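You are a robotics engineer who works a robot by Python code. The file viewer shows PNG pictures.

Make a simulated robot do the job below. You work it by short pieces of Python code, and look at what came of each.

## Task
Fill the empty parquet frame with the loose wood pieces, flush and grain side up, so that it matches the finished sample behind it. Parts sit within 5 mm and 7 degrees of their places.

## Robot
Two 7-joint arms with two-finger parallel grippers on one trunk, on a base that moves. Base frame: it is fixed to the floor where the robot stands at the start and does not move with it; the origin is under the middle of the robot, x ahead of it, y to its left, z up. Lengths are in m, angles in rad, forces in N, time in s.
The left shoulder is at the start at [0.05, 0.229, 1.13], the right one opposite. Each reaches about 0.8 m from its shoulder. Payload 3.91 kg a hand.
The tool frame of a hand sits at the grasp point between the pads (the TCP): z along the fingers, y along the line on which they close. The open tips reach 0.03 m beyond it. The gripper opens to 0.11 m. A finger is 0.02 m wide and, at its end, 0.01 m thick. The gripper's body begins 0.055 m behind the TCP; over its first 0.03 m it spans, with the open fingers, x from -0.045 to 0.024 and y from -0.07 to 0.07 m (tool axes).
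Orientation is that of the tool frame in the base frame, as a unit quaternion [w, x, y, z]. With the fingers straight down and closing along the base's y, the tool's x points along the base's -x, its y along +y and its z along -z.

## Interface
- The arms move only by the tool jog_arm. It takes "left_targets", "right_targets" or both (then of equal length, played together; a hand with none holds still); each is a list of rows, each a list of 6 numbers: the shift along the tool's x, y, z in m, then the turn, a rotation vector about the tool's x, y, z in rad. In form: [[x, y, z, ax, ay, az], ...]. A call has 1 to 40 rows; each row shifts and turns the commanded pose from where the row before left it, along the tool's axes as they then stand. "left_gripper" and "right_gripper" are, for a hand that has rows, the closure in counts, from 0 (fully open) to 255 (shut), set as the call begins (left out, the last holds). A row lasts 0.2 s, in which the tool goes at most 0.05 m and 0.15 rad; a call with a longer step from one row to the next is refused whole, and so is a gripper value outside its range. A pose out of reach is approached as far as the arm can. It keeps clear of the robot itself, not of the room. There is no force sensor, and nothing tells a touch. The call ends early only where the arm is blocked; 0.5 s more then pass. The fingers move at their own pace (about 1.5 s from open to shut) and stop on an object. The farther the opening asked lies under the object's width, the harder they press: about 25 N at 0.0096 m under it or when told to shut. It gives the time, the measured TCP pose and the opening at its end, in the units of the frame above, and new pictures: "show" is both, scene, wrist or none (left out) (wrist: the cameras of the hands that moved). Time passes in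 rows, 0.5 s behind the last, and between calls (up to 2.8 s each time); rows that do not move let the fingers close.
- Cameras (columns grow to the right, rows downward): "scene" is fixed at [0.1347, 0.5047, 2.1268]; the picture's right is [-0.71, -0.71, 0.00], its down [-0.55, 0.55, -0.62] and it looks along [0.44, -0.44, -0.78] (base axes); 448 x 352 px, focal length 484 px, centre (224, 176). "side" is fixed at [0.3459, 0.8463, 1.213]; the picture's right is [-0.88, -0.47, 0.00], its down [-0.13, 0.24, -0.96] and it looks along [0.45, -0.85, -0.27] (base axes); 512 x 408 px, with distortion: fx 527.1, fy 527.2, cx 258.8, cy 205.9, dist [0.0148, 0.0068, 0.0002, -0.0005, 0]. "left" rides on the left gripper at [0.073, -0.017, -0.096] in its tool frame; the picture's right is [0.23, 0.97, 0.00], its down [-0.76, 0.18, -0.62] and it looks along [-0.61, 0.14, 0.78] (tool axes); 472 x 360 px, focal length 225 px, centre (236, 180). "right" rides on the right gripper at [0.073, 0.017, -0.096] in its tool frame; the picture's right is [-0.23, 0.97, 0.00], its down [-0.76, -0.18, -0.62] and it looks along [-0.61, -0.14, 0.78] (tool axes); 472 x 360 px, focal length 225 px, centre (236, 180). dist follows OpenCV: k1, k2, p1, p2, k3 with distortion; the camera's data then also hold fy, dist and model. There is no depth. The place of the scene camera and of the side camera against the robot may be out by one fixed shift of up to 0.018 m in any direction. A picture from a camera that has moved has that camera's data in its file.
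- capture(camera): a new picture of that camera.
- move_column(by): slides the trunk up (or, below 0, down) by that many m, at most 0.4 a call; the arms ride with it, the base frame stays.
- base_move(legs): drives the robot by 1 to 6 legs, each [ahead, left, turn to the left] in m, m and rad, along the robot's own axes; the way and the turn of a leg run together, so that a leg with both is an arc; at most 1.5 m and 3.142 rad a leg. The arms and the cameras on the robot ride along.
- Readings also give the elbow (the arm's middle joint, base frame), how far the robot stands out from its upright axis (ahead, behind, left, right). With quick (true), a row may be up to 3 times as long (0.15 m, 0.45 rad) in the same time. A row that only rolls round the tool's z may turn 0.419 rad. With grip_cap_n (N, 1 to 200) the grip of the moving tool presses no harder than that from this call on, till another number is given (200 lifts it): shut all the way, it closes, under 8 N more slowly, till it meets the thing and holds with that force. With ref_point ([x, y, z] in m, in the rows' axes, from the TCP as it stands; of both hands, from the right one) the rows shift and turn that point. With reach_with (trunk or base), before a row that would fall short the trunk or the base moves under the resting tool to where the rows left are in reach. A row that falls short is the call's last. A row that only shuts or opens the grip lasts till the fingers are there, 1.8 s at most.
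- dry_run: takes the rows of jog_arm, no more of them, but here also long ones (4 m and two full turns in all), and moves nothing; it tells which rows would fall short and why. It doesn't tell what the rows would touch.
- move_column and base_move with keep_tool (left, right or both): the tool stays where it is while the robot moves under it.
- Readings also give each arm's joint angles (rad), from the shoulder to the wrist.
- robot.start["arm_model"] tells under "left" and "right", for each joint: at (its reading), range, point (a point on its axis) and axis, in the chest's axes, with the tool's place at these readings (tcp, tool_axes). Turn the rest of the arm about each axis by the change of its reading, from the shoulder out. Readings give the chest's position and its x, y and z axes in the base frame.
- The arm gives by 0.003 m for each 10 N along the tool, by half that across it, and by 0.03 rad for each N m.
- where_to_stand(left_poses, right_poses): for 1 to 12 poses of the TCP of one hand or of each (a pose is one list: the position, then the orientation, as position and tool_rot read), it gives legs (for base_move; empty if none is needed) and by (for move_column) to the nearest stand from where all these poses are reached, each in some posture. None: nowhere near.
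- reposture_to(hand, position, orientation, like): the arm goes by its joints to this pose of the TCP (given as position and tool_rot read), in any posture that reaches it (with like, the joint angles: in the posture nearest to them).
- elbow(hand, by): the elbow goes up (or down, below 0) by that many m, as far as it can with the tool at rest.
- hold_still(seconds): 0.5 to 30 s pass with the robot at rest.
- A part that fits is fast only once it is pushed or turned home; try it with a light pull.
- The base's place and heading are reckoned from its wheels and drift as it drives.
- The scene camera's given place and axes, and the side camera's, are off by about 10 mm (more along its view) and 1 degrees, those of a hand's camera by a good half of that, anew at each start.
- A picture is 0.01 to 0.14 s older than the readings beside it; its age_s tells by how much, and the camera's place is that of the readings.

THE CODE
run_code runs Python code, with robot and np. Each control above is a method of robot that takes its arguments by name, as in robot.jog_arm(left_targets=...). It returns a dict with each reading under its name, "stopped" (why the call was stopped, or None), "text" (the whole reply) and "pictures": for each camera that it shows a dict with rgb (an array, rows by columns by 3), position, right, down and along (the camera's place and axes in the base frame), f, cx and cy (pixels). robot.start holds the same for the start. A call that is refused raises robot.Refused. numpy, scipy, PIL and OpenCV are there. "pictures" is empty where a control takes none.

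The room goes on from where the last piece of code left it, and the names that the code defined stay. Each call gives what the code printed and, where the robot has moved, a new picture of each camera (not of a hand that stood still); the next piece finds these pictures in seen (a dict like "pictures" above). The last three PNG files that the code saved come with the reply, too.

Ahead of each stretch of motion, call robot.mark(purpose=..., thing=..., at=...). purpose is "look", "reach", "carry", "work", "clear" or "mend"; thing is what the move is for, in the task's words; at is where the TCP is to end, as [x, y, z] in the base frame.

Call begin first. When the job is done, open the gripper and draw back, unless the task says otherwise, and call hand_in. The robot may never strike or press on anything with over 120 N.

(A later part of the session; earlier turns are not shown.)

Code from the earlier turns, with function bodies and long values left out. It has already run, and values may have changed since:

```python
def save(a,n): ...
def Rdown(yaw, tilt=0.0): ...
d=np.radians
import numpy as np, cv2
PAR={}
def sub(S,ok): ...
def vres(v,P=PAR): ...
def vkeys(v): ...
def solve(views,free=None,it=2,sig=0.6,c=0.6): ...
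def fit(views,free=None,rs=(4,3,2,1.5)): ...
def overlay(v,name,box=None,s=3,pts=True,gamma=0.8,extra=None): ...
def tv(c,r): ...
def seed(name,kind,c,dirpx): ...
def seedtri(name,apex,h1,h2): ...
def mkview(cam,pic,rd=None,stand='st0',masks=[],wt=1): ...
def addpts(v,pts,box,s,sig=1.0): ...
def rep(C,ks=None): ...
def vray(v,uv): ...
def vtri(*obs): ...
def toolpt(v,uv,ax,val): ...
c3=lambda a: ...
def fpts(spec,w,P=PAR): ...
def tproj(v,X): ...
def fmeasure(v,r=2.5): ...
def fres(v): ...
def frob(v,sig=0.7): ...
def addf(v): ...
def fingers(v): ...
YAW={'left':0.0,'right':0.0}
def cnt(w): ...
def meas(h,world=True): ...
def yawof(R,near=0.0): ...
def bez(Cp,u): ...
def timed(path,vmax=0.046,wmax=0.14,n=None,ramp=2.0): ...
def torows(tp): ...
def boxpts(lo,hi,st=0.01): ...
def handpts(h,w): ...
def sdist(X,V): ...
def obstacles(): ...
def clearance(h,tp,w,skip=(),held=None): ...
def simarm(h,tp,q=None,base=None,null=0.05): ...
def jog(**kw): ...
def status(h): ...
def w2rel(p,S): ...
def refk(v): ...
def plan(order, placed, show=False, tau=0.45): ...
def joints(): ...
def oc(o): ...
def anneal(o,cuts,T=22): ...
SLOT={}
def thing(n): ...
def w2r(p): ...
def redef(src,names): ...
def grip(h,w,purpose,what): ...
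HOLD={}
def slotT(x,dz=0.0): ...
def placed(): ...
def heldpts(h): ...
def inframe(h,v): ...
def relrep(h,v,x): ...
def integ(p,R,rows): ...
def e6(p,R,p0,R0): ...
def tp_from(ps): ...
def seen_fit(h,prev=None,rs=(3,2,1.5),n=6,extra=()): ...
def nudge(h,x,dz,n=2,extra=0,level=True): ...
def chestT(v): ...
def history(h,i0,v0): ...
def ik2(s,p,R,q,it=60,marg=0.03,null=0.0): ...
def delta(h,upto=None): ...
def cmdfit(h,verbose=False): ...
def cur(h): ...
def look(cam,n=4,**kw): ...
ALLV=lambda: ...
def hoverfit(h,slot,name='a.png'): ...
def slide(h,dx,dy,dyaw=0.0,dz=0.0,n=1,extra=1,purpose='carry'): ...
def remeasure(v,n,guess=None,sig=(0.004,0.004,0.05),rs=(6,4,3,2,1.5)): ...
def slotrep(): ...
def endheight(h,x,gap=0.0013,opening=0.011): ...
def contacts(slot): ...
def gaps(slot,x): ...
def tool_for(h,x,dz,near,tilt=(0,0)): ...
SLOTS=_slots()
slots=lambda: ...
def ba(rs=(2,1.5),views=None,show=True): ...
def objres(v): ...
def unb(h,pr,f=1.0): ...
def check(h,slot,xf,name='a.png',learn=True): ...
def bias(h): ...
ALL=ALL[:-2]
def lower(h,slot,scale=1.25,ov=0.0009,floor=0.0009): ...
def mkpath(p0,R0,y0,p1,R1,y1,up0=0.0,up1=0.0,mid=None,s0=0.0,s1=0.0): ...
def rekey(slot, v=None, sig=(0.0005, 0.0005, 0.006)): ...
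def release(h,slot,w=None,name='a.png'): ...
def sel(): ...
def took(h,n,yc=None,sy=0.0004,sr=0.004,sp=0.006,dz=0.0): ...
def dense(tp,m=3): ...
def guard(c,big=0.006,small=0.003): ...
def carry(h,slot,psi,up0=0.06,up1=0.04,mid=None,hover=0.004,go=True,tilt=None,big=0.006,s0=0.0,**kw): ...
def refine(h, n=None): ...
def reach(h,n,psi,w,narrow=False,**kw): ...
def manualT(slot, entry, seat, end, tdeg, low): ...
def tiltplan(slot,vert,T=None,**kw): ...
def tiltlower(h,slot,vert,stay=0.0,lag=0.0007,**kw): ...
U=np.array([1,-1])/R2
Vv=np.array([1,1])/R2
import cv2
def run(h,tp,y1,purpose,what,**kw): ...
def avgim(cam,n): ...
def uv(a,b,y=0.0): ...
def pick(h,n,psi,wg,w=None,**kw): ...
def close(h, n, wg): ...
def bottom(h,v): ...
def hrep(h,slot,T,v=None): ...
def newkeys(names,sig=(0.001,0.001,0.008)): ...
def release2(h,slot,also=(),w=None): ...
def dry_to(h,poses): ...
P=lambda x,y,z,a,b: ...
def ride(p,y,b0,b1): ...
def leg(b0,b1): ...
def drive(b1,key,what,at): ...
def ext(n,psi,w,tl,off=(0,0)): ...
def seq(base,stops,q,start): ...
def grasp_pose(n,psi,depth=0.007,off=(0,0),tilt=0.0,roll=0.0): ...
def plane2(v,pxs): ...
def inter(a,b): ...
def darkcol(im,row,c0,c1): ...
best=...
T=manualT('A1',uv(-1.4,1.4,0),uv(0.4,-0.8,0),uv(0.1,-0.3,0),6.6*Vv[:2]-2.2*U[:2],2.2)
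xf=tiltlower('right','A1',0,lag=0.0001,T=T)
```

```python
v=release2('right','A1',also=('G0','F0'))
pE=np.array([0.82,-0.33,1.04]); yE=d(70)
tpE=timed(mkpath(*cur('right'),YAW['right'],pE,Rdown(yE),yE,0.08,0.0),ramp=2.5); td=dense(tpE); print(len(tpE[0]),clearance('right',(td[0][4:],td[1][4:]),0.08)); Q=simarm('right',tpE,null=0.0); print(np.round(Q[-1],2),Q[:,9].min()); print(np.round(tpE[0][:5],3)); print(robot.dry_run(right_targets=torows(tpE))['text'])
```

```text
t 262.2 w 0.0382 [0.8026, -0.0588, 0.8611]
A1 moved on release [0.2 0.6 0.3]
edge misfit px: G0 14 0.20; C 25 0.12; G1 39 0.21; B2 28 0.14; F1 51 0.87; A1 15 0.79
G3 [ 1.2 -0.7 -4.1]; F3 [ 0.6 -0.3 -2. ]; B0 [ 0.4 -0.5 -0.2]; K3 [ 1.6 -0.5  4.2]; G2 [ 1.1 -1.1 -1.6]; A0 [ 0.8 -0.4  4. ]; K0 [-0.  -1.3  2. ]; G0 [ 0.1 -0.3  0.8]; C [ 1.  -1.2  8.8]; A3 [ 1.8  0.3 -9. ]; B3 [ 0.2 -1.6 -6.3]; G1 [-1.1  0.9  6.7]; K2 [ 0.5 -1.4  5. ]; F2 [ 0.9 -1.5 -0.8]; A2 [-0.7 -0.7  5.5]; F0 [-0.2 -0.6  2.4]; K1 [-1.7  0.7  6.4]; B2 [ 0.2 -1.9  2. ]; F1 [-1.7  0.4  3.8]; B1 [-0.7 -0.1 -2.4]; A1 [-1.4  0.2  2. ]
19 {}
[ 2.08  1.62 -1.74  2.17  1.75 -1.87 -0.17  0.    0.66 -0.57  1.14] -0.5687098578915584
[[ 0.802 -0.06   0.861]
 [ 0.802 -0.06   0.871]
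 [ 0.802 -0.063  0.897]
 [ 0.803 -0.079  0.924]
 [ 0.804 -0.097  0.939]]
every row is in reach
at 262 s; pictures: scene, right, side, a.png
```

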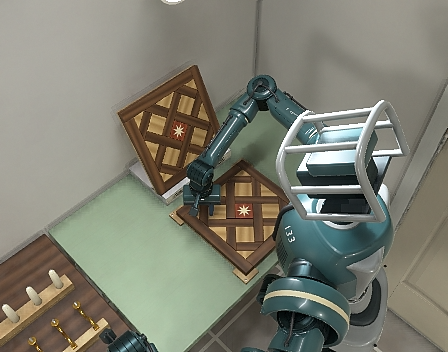

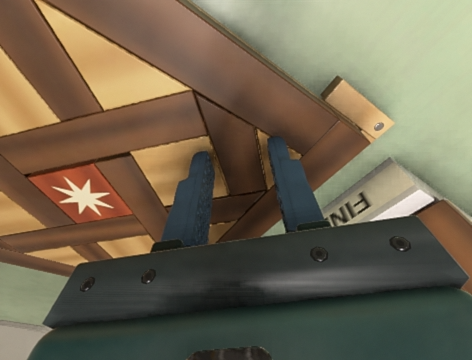

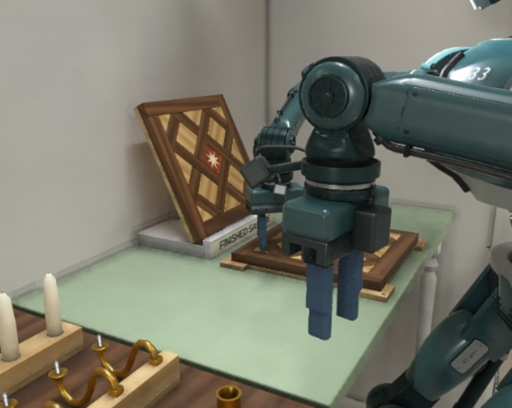

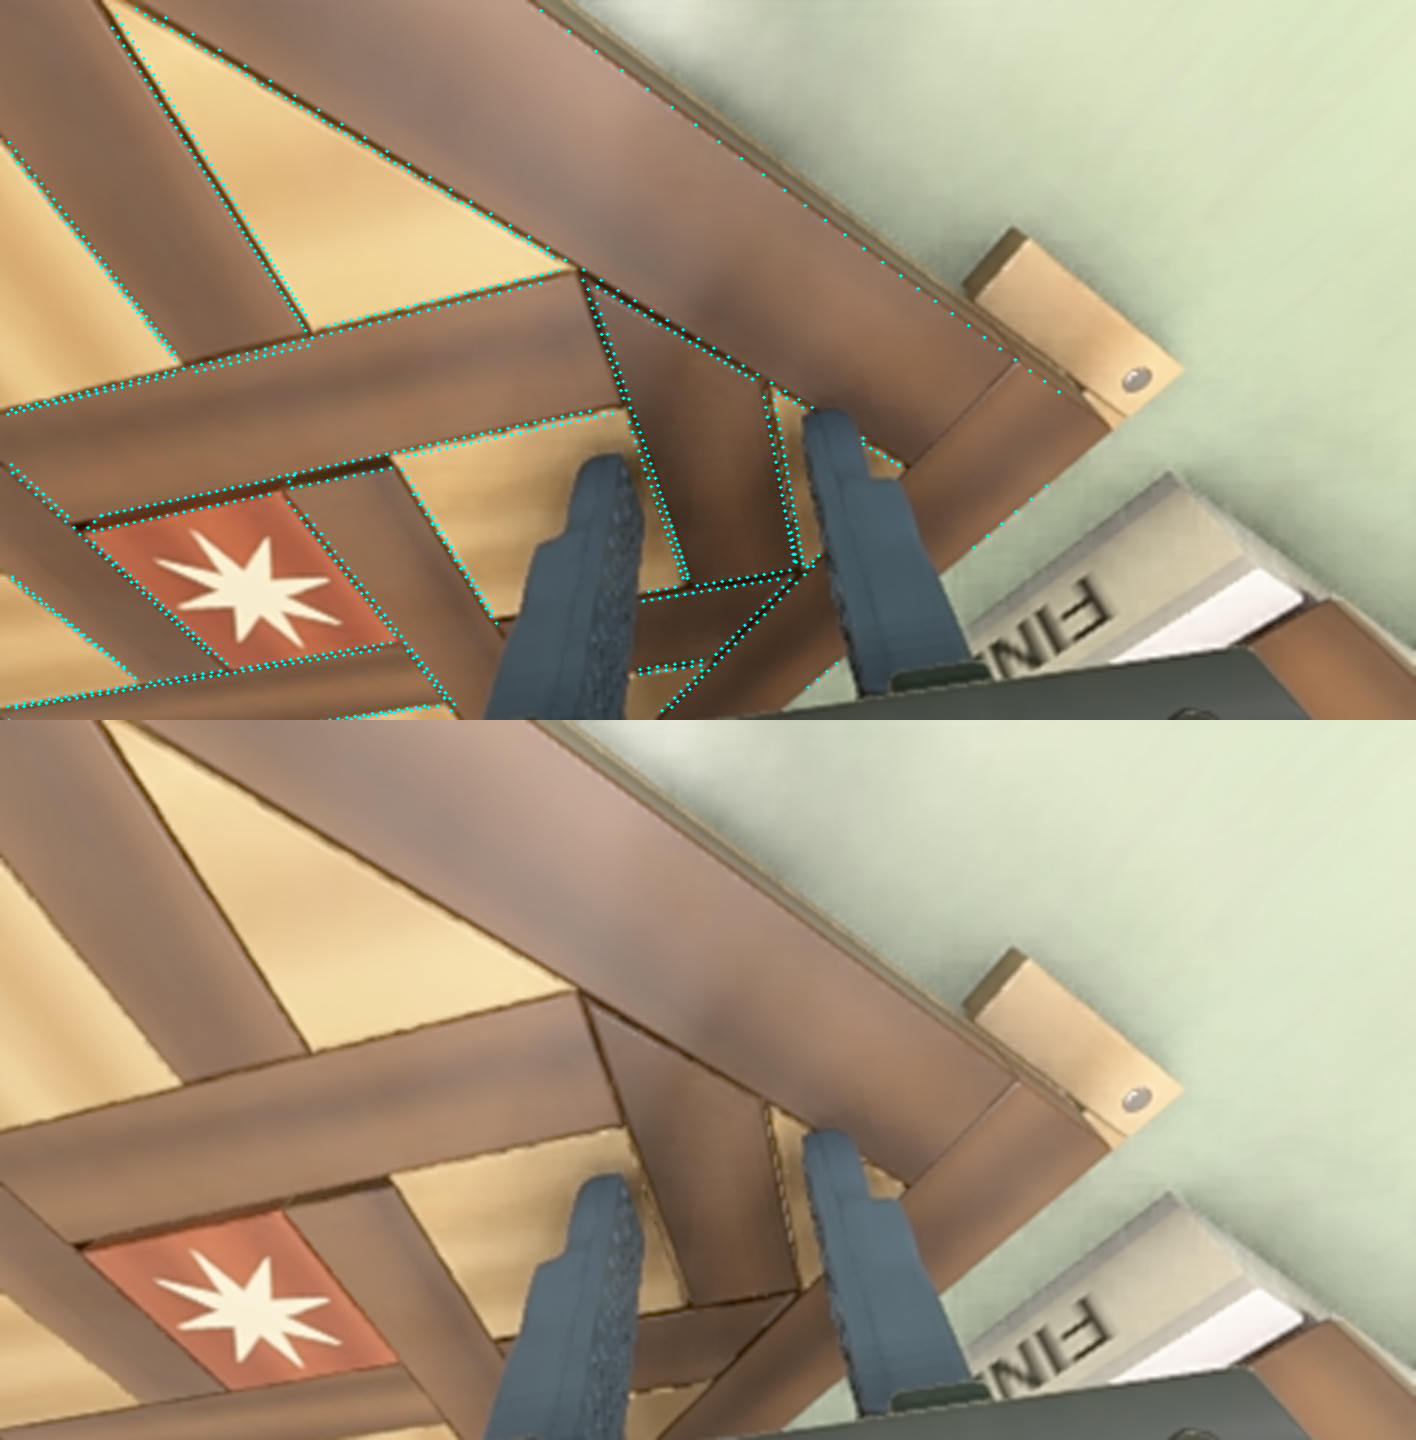

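```python
r=run('right',tpE,yE,'clear','parquet frame',grip=0.108)
ks=newkeys(list(SLOT),(0.0008,0.0008,0.008)); v=look('right',12); fit([v],free=lambda q:q==v['id'],rs=(3,2)); C=fit([v],free=lambda q:q in ks+[v['id']],rs=(2,1.5)); ALL.append(v); objres(v); slotrep()
save(np.vstack([overlay(v,None,(130,60,430,260),5),overlay(v,None,(130,60,430,260),5,pts=False,gamma=0.8)]),'a.png')
sc=avgim('scene',16); sd=avgim('side',12)
save(cv2.resize(np.clip(sc[60:290,105:320],0,255).astype(np.uint8),None,fx=5,fy=5,interpolation=cv2.INTER_CUBIC),'b.png')
save(cv2.resize(np.clip(sd[200:310,205:440],0,255).astype(np.uint8),None,fx=7,fy=7,interpolation=cv2.INTER_CUBIC),'c.png')
```

```text
18 rows; err [-0.4  1.8  1.5] [-0.   0.   3.8] w 0.1084 q [1.991, 1.604, -1.621, 2.157, 1.773, -1.885, -0.169] el [0.6651, -0.5658, 1.1341] cz 1.1304
edge misfit px: 
G3 [ 1.2 -0.7 -4.2]; F3 [ 0.5 -0.2 -2.2]; B0 [ 0.4 -0.5 -0.2]; K3 [ 1.5 -0.5  4.4]; G2 [ 0.9 -1.3 -2.1]; A0 [ 0.8 -0.4  4. ]; K0 [-0.  -1.3  2.1]; G0 [ 0.1 -0.3  0.8]; C [ 1.  -1.1  8.8]; A3 [ 1.7  0.2 -9. ]; B3 [ 0.2 -1.6 -6.3]; G1 [-1.1  0.9  6.7]; K2 [ 0.4 -1.3  4.9]; F2 [ 0.8 -1.5 -0.9]; A2 [-0.7 -0.7  5.5]; F0 [-0.2 -0.6  2.4]; K1 [-1.7  0.7  6.4]; B2 [ 0.2 -1.9  2. ]; F1 [-1.7  0.4  3.8]; B1 [-0.7 -0.1 -2.3]; A1 [-1.4  0.2  2. ]
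at 266 s; pictures: scene, right, side, a.png, b.png, c.png
```

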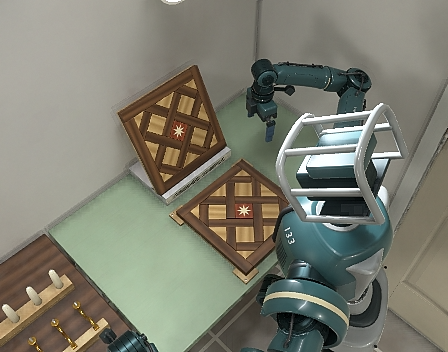

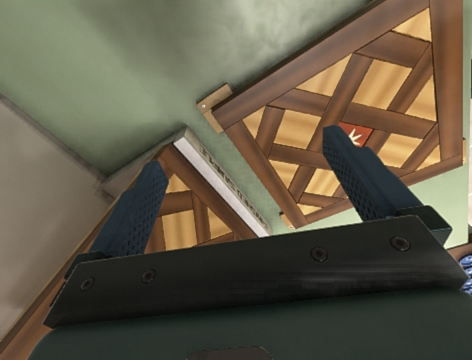

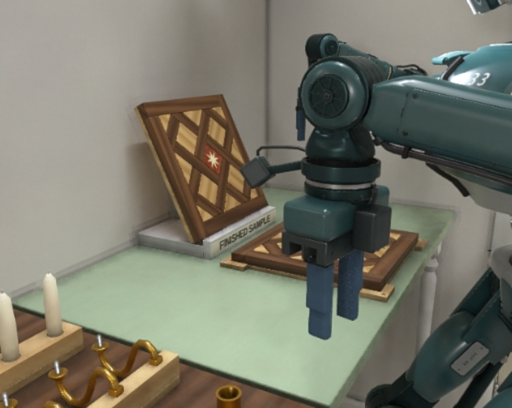

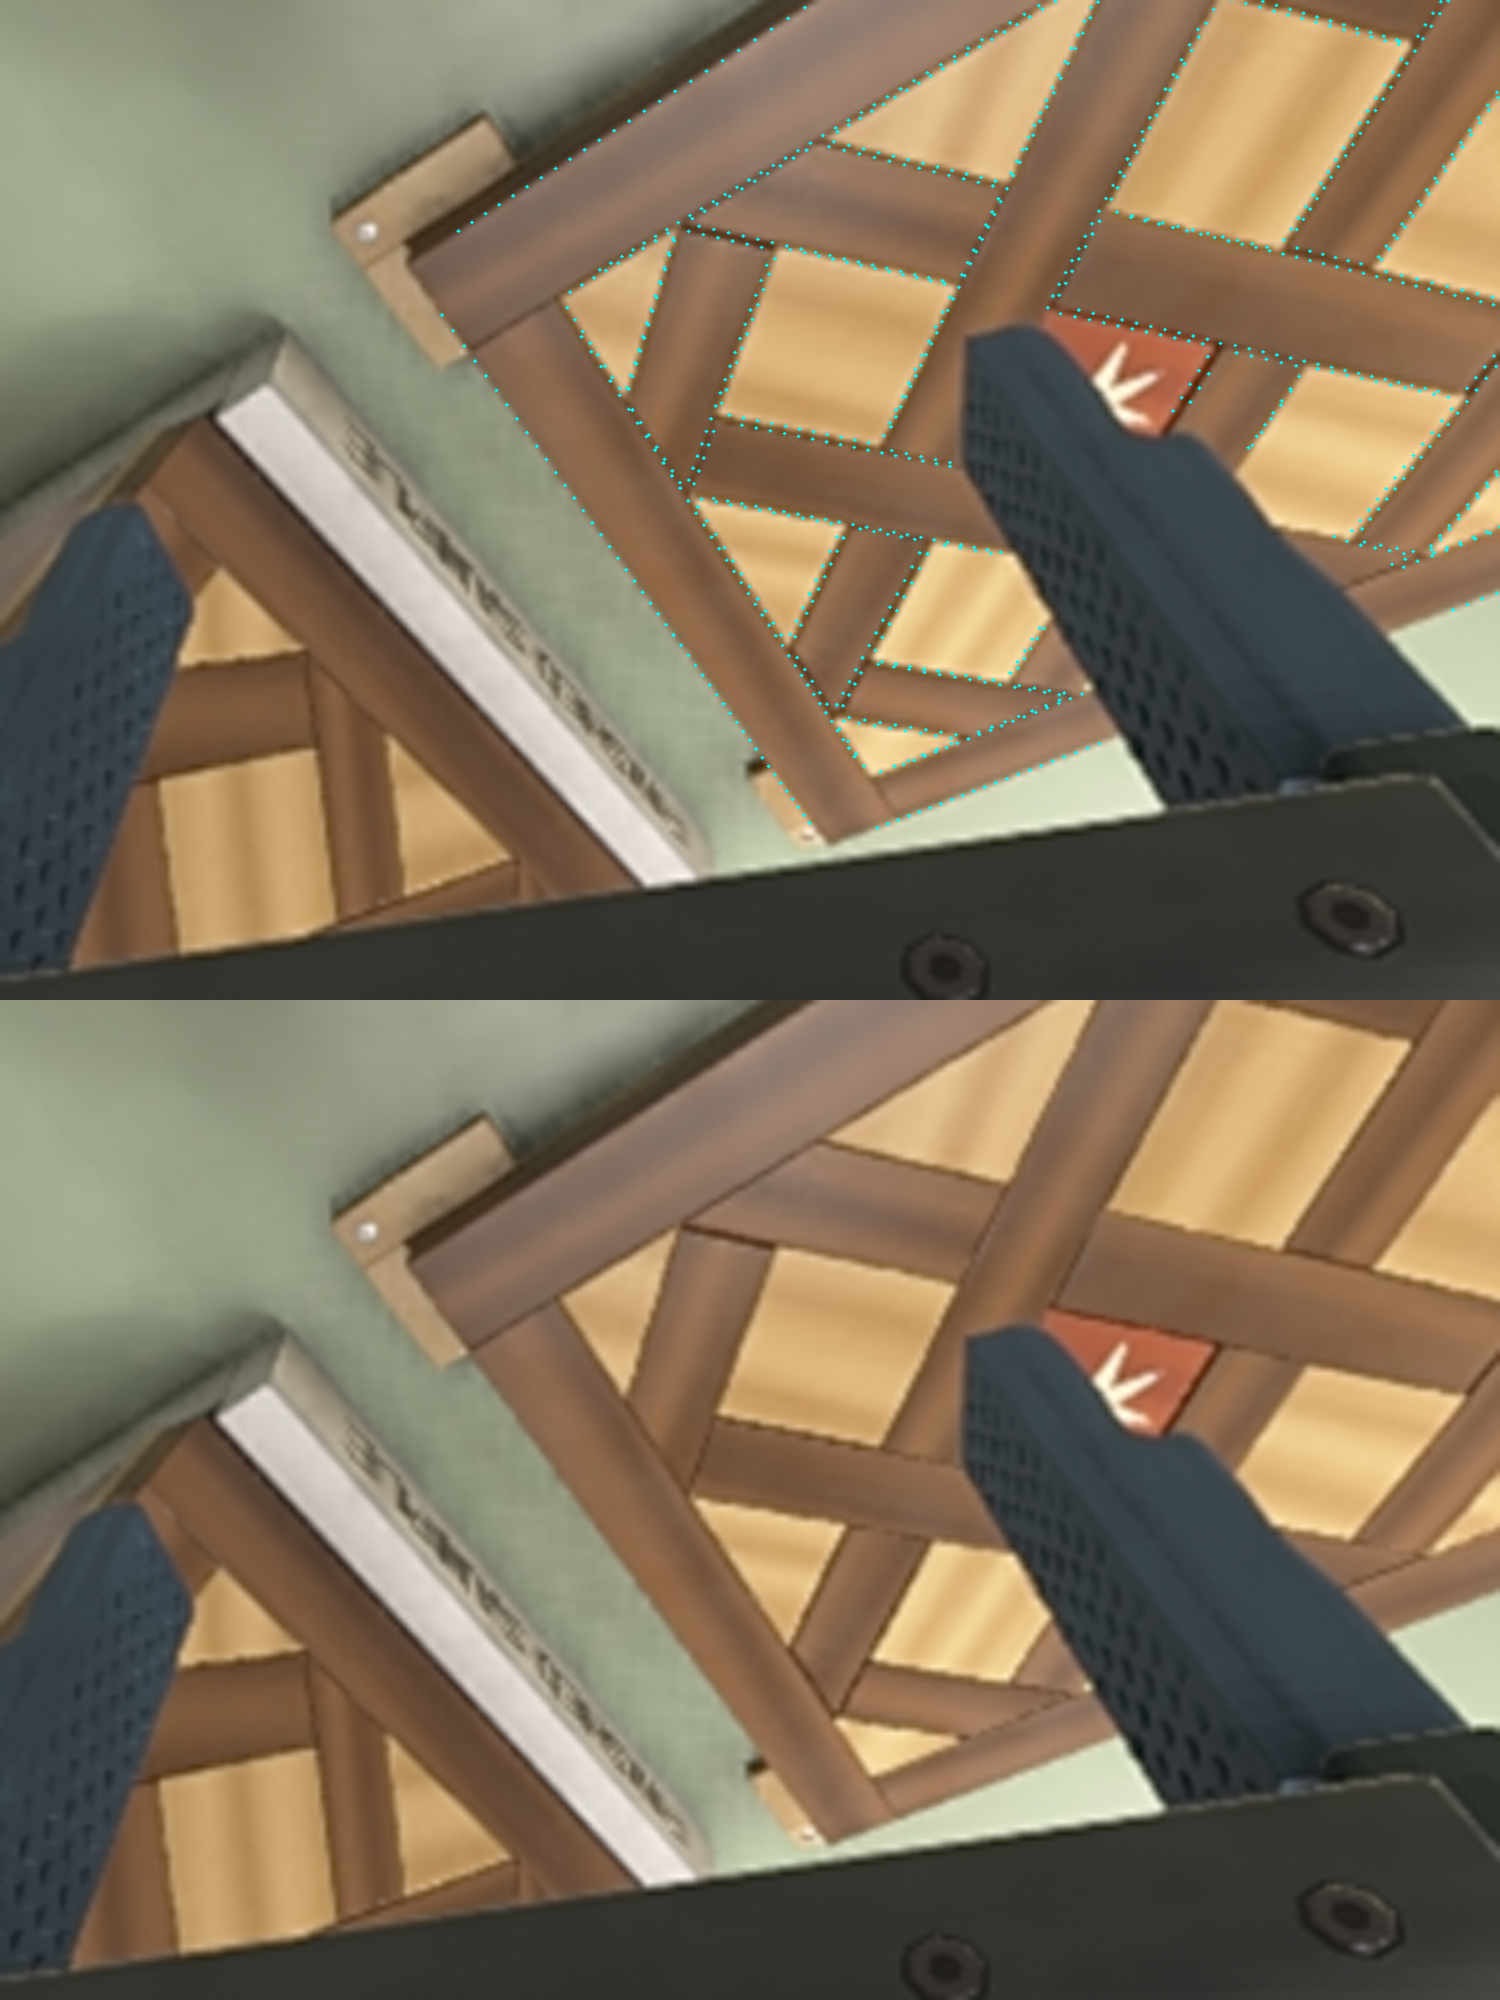

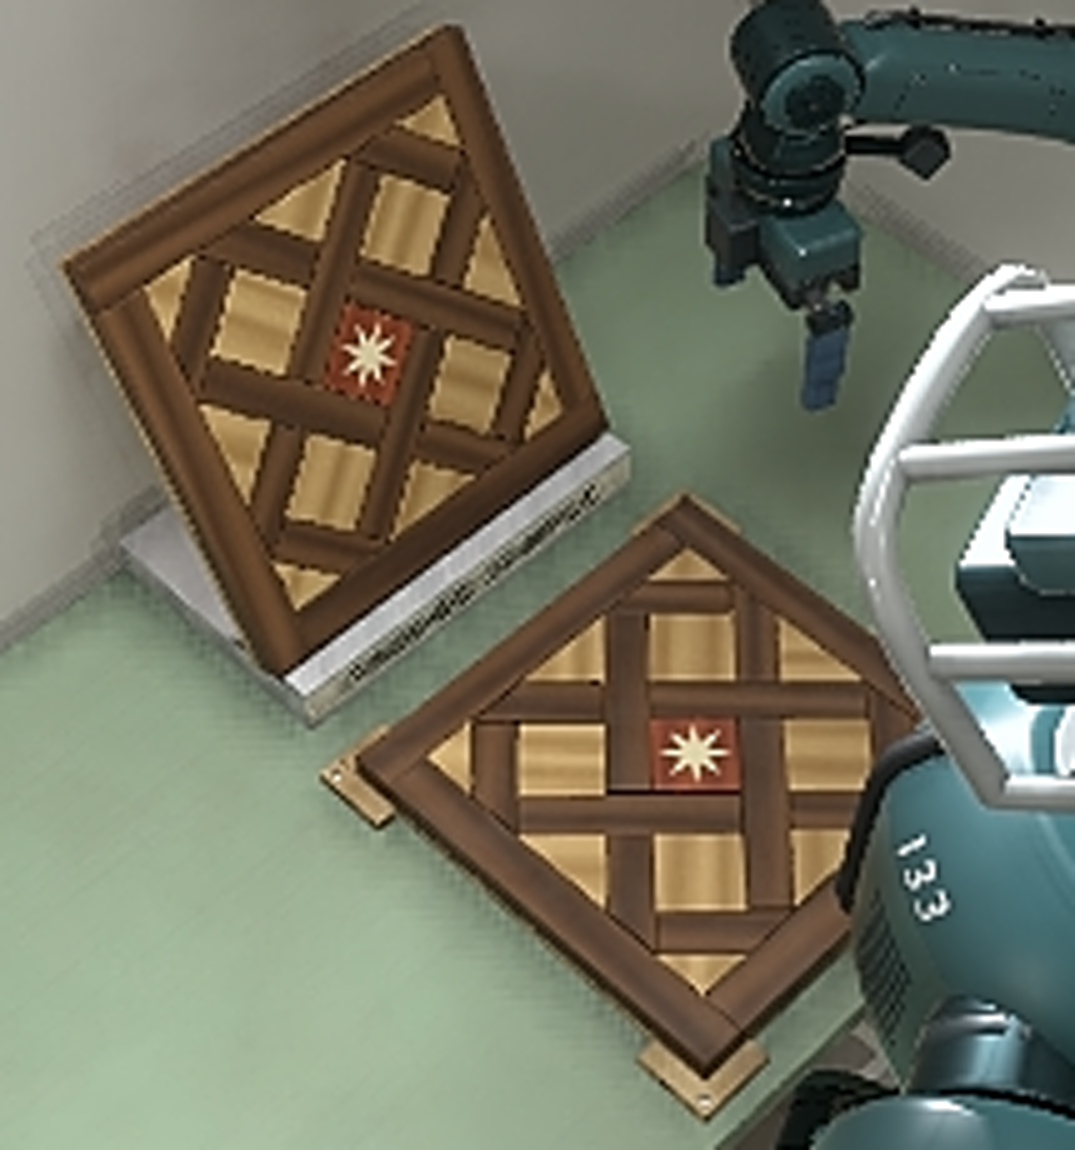

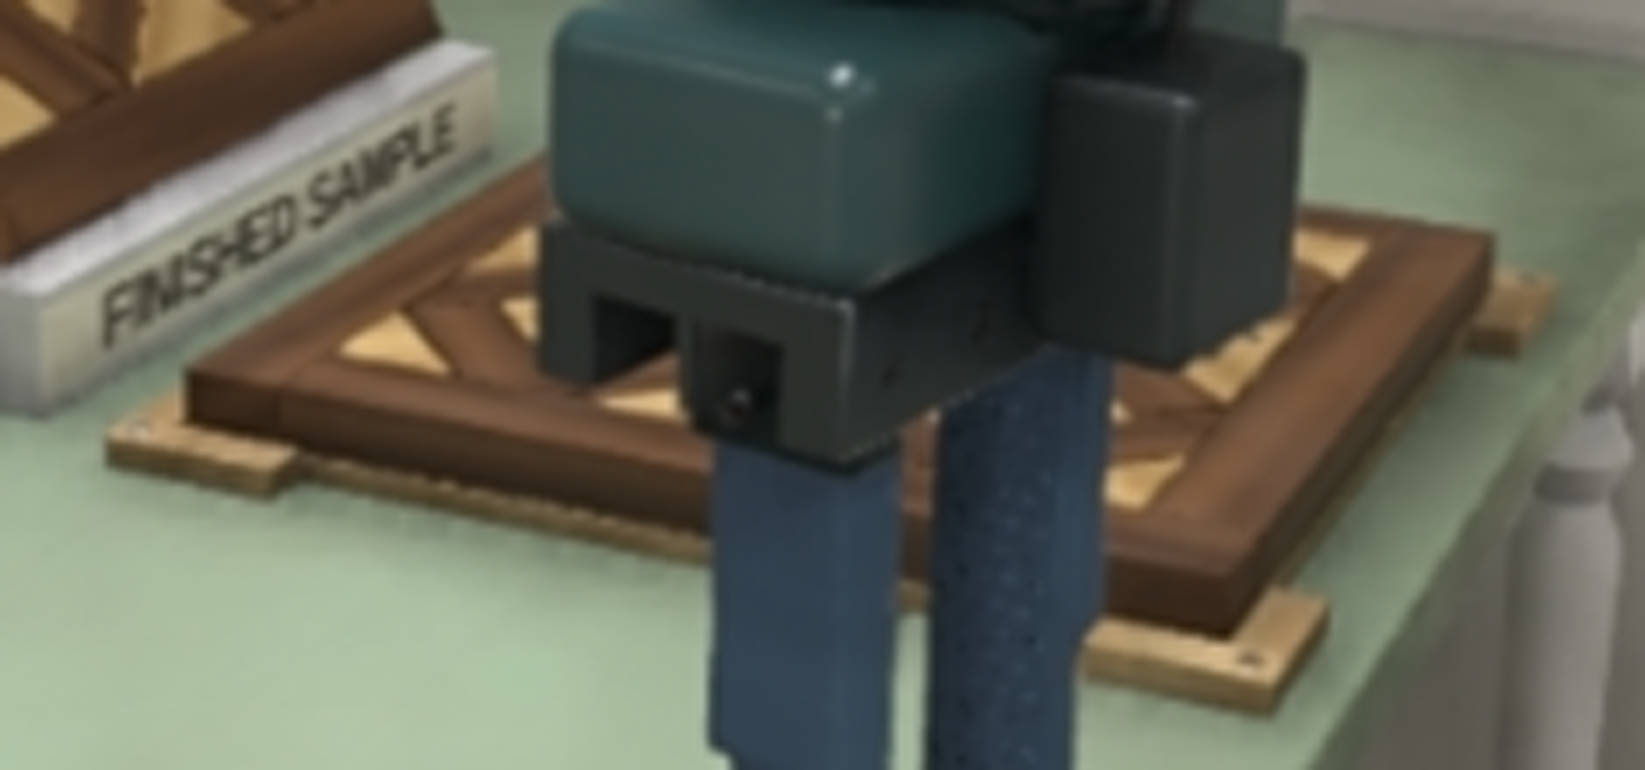

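```python
save(np.hstack([overlay(v,None,(290,0,472,200),5),overlay(v,None,(290,0,472,200),5,pts=False,gamma=0.8)]),'a.png')
P=placed(); E={s:(np.hypot(*(P[s]-SLOTS[s][1])[:2])*1000,np.degrees(abs(((P[s]-SLOTS[s][1])[2]+np.pi/4)%(np.pi/2)-np.pi/4))) for s in P}
print(len(E),'pieces; worst offset %.1f mm, worst turn %.1f deg'%(max(e[0] for e in E.values()),max(e[1] for e in E.values())), [s for s in SLOTS if s not in SLOT], HOLD)
```

```text
21 pieces; worst offset 1.9 mm, worst turn 0.5 deg [] {'left': None, 'right': None}
at 266 s; pictures: a.png
```

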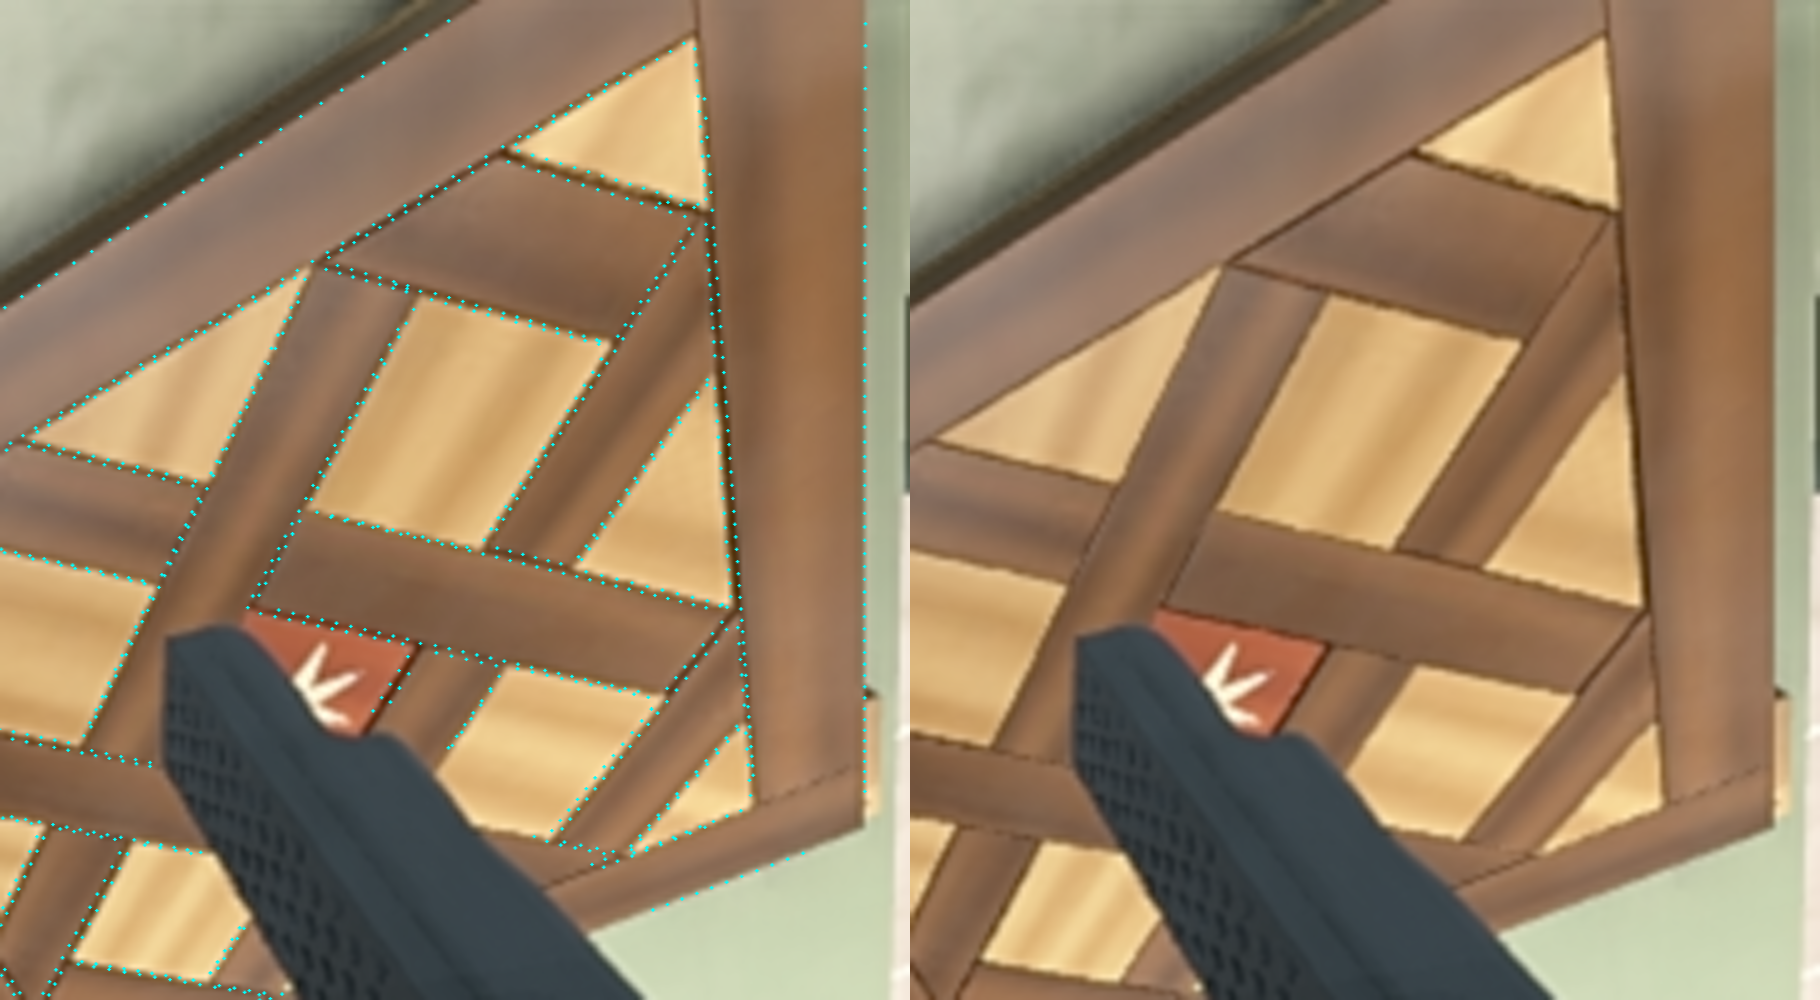

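Request:
hand_in()

```text
Handed in.
```

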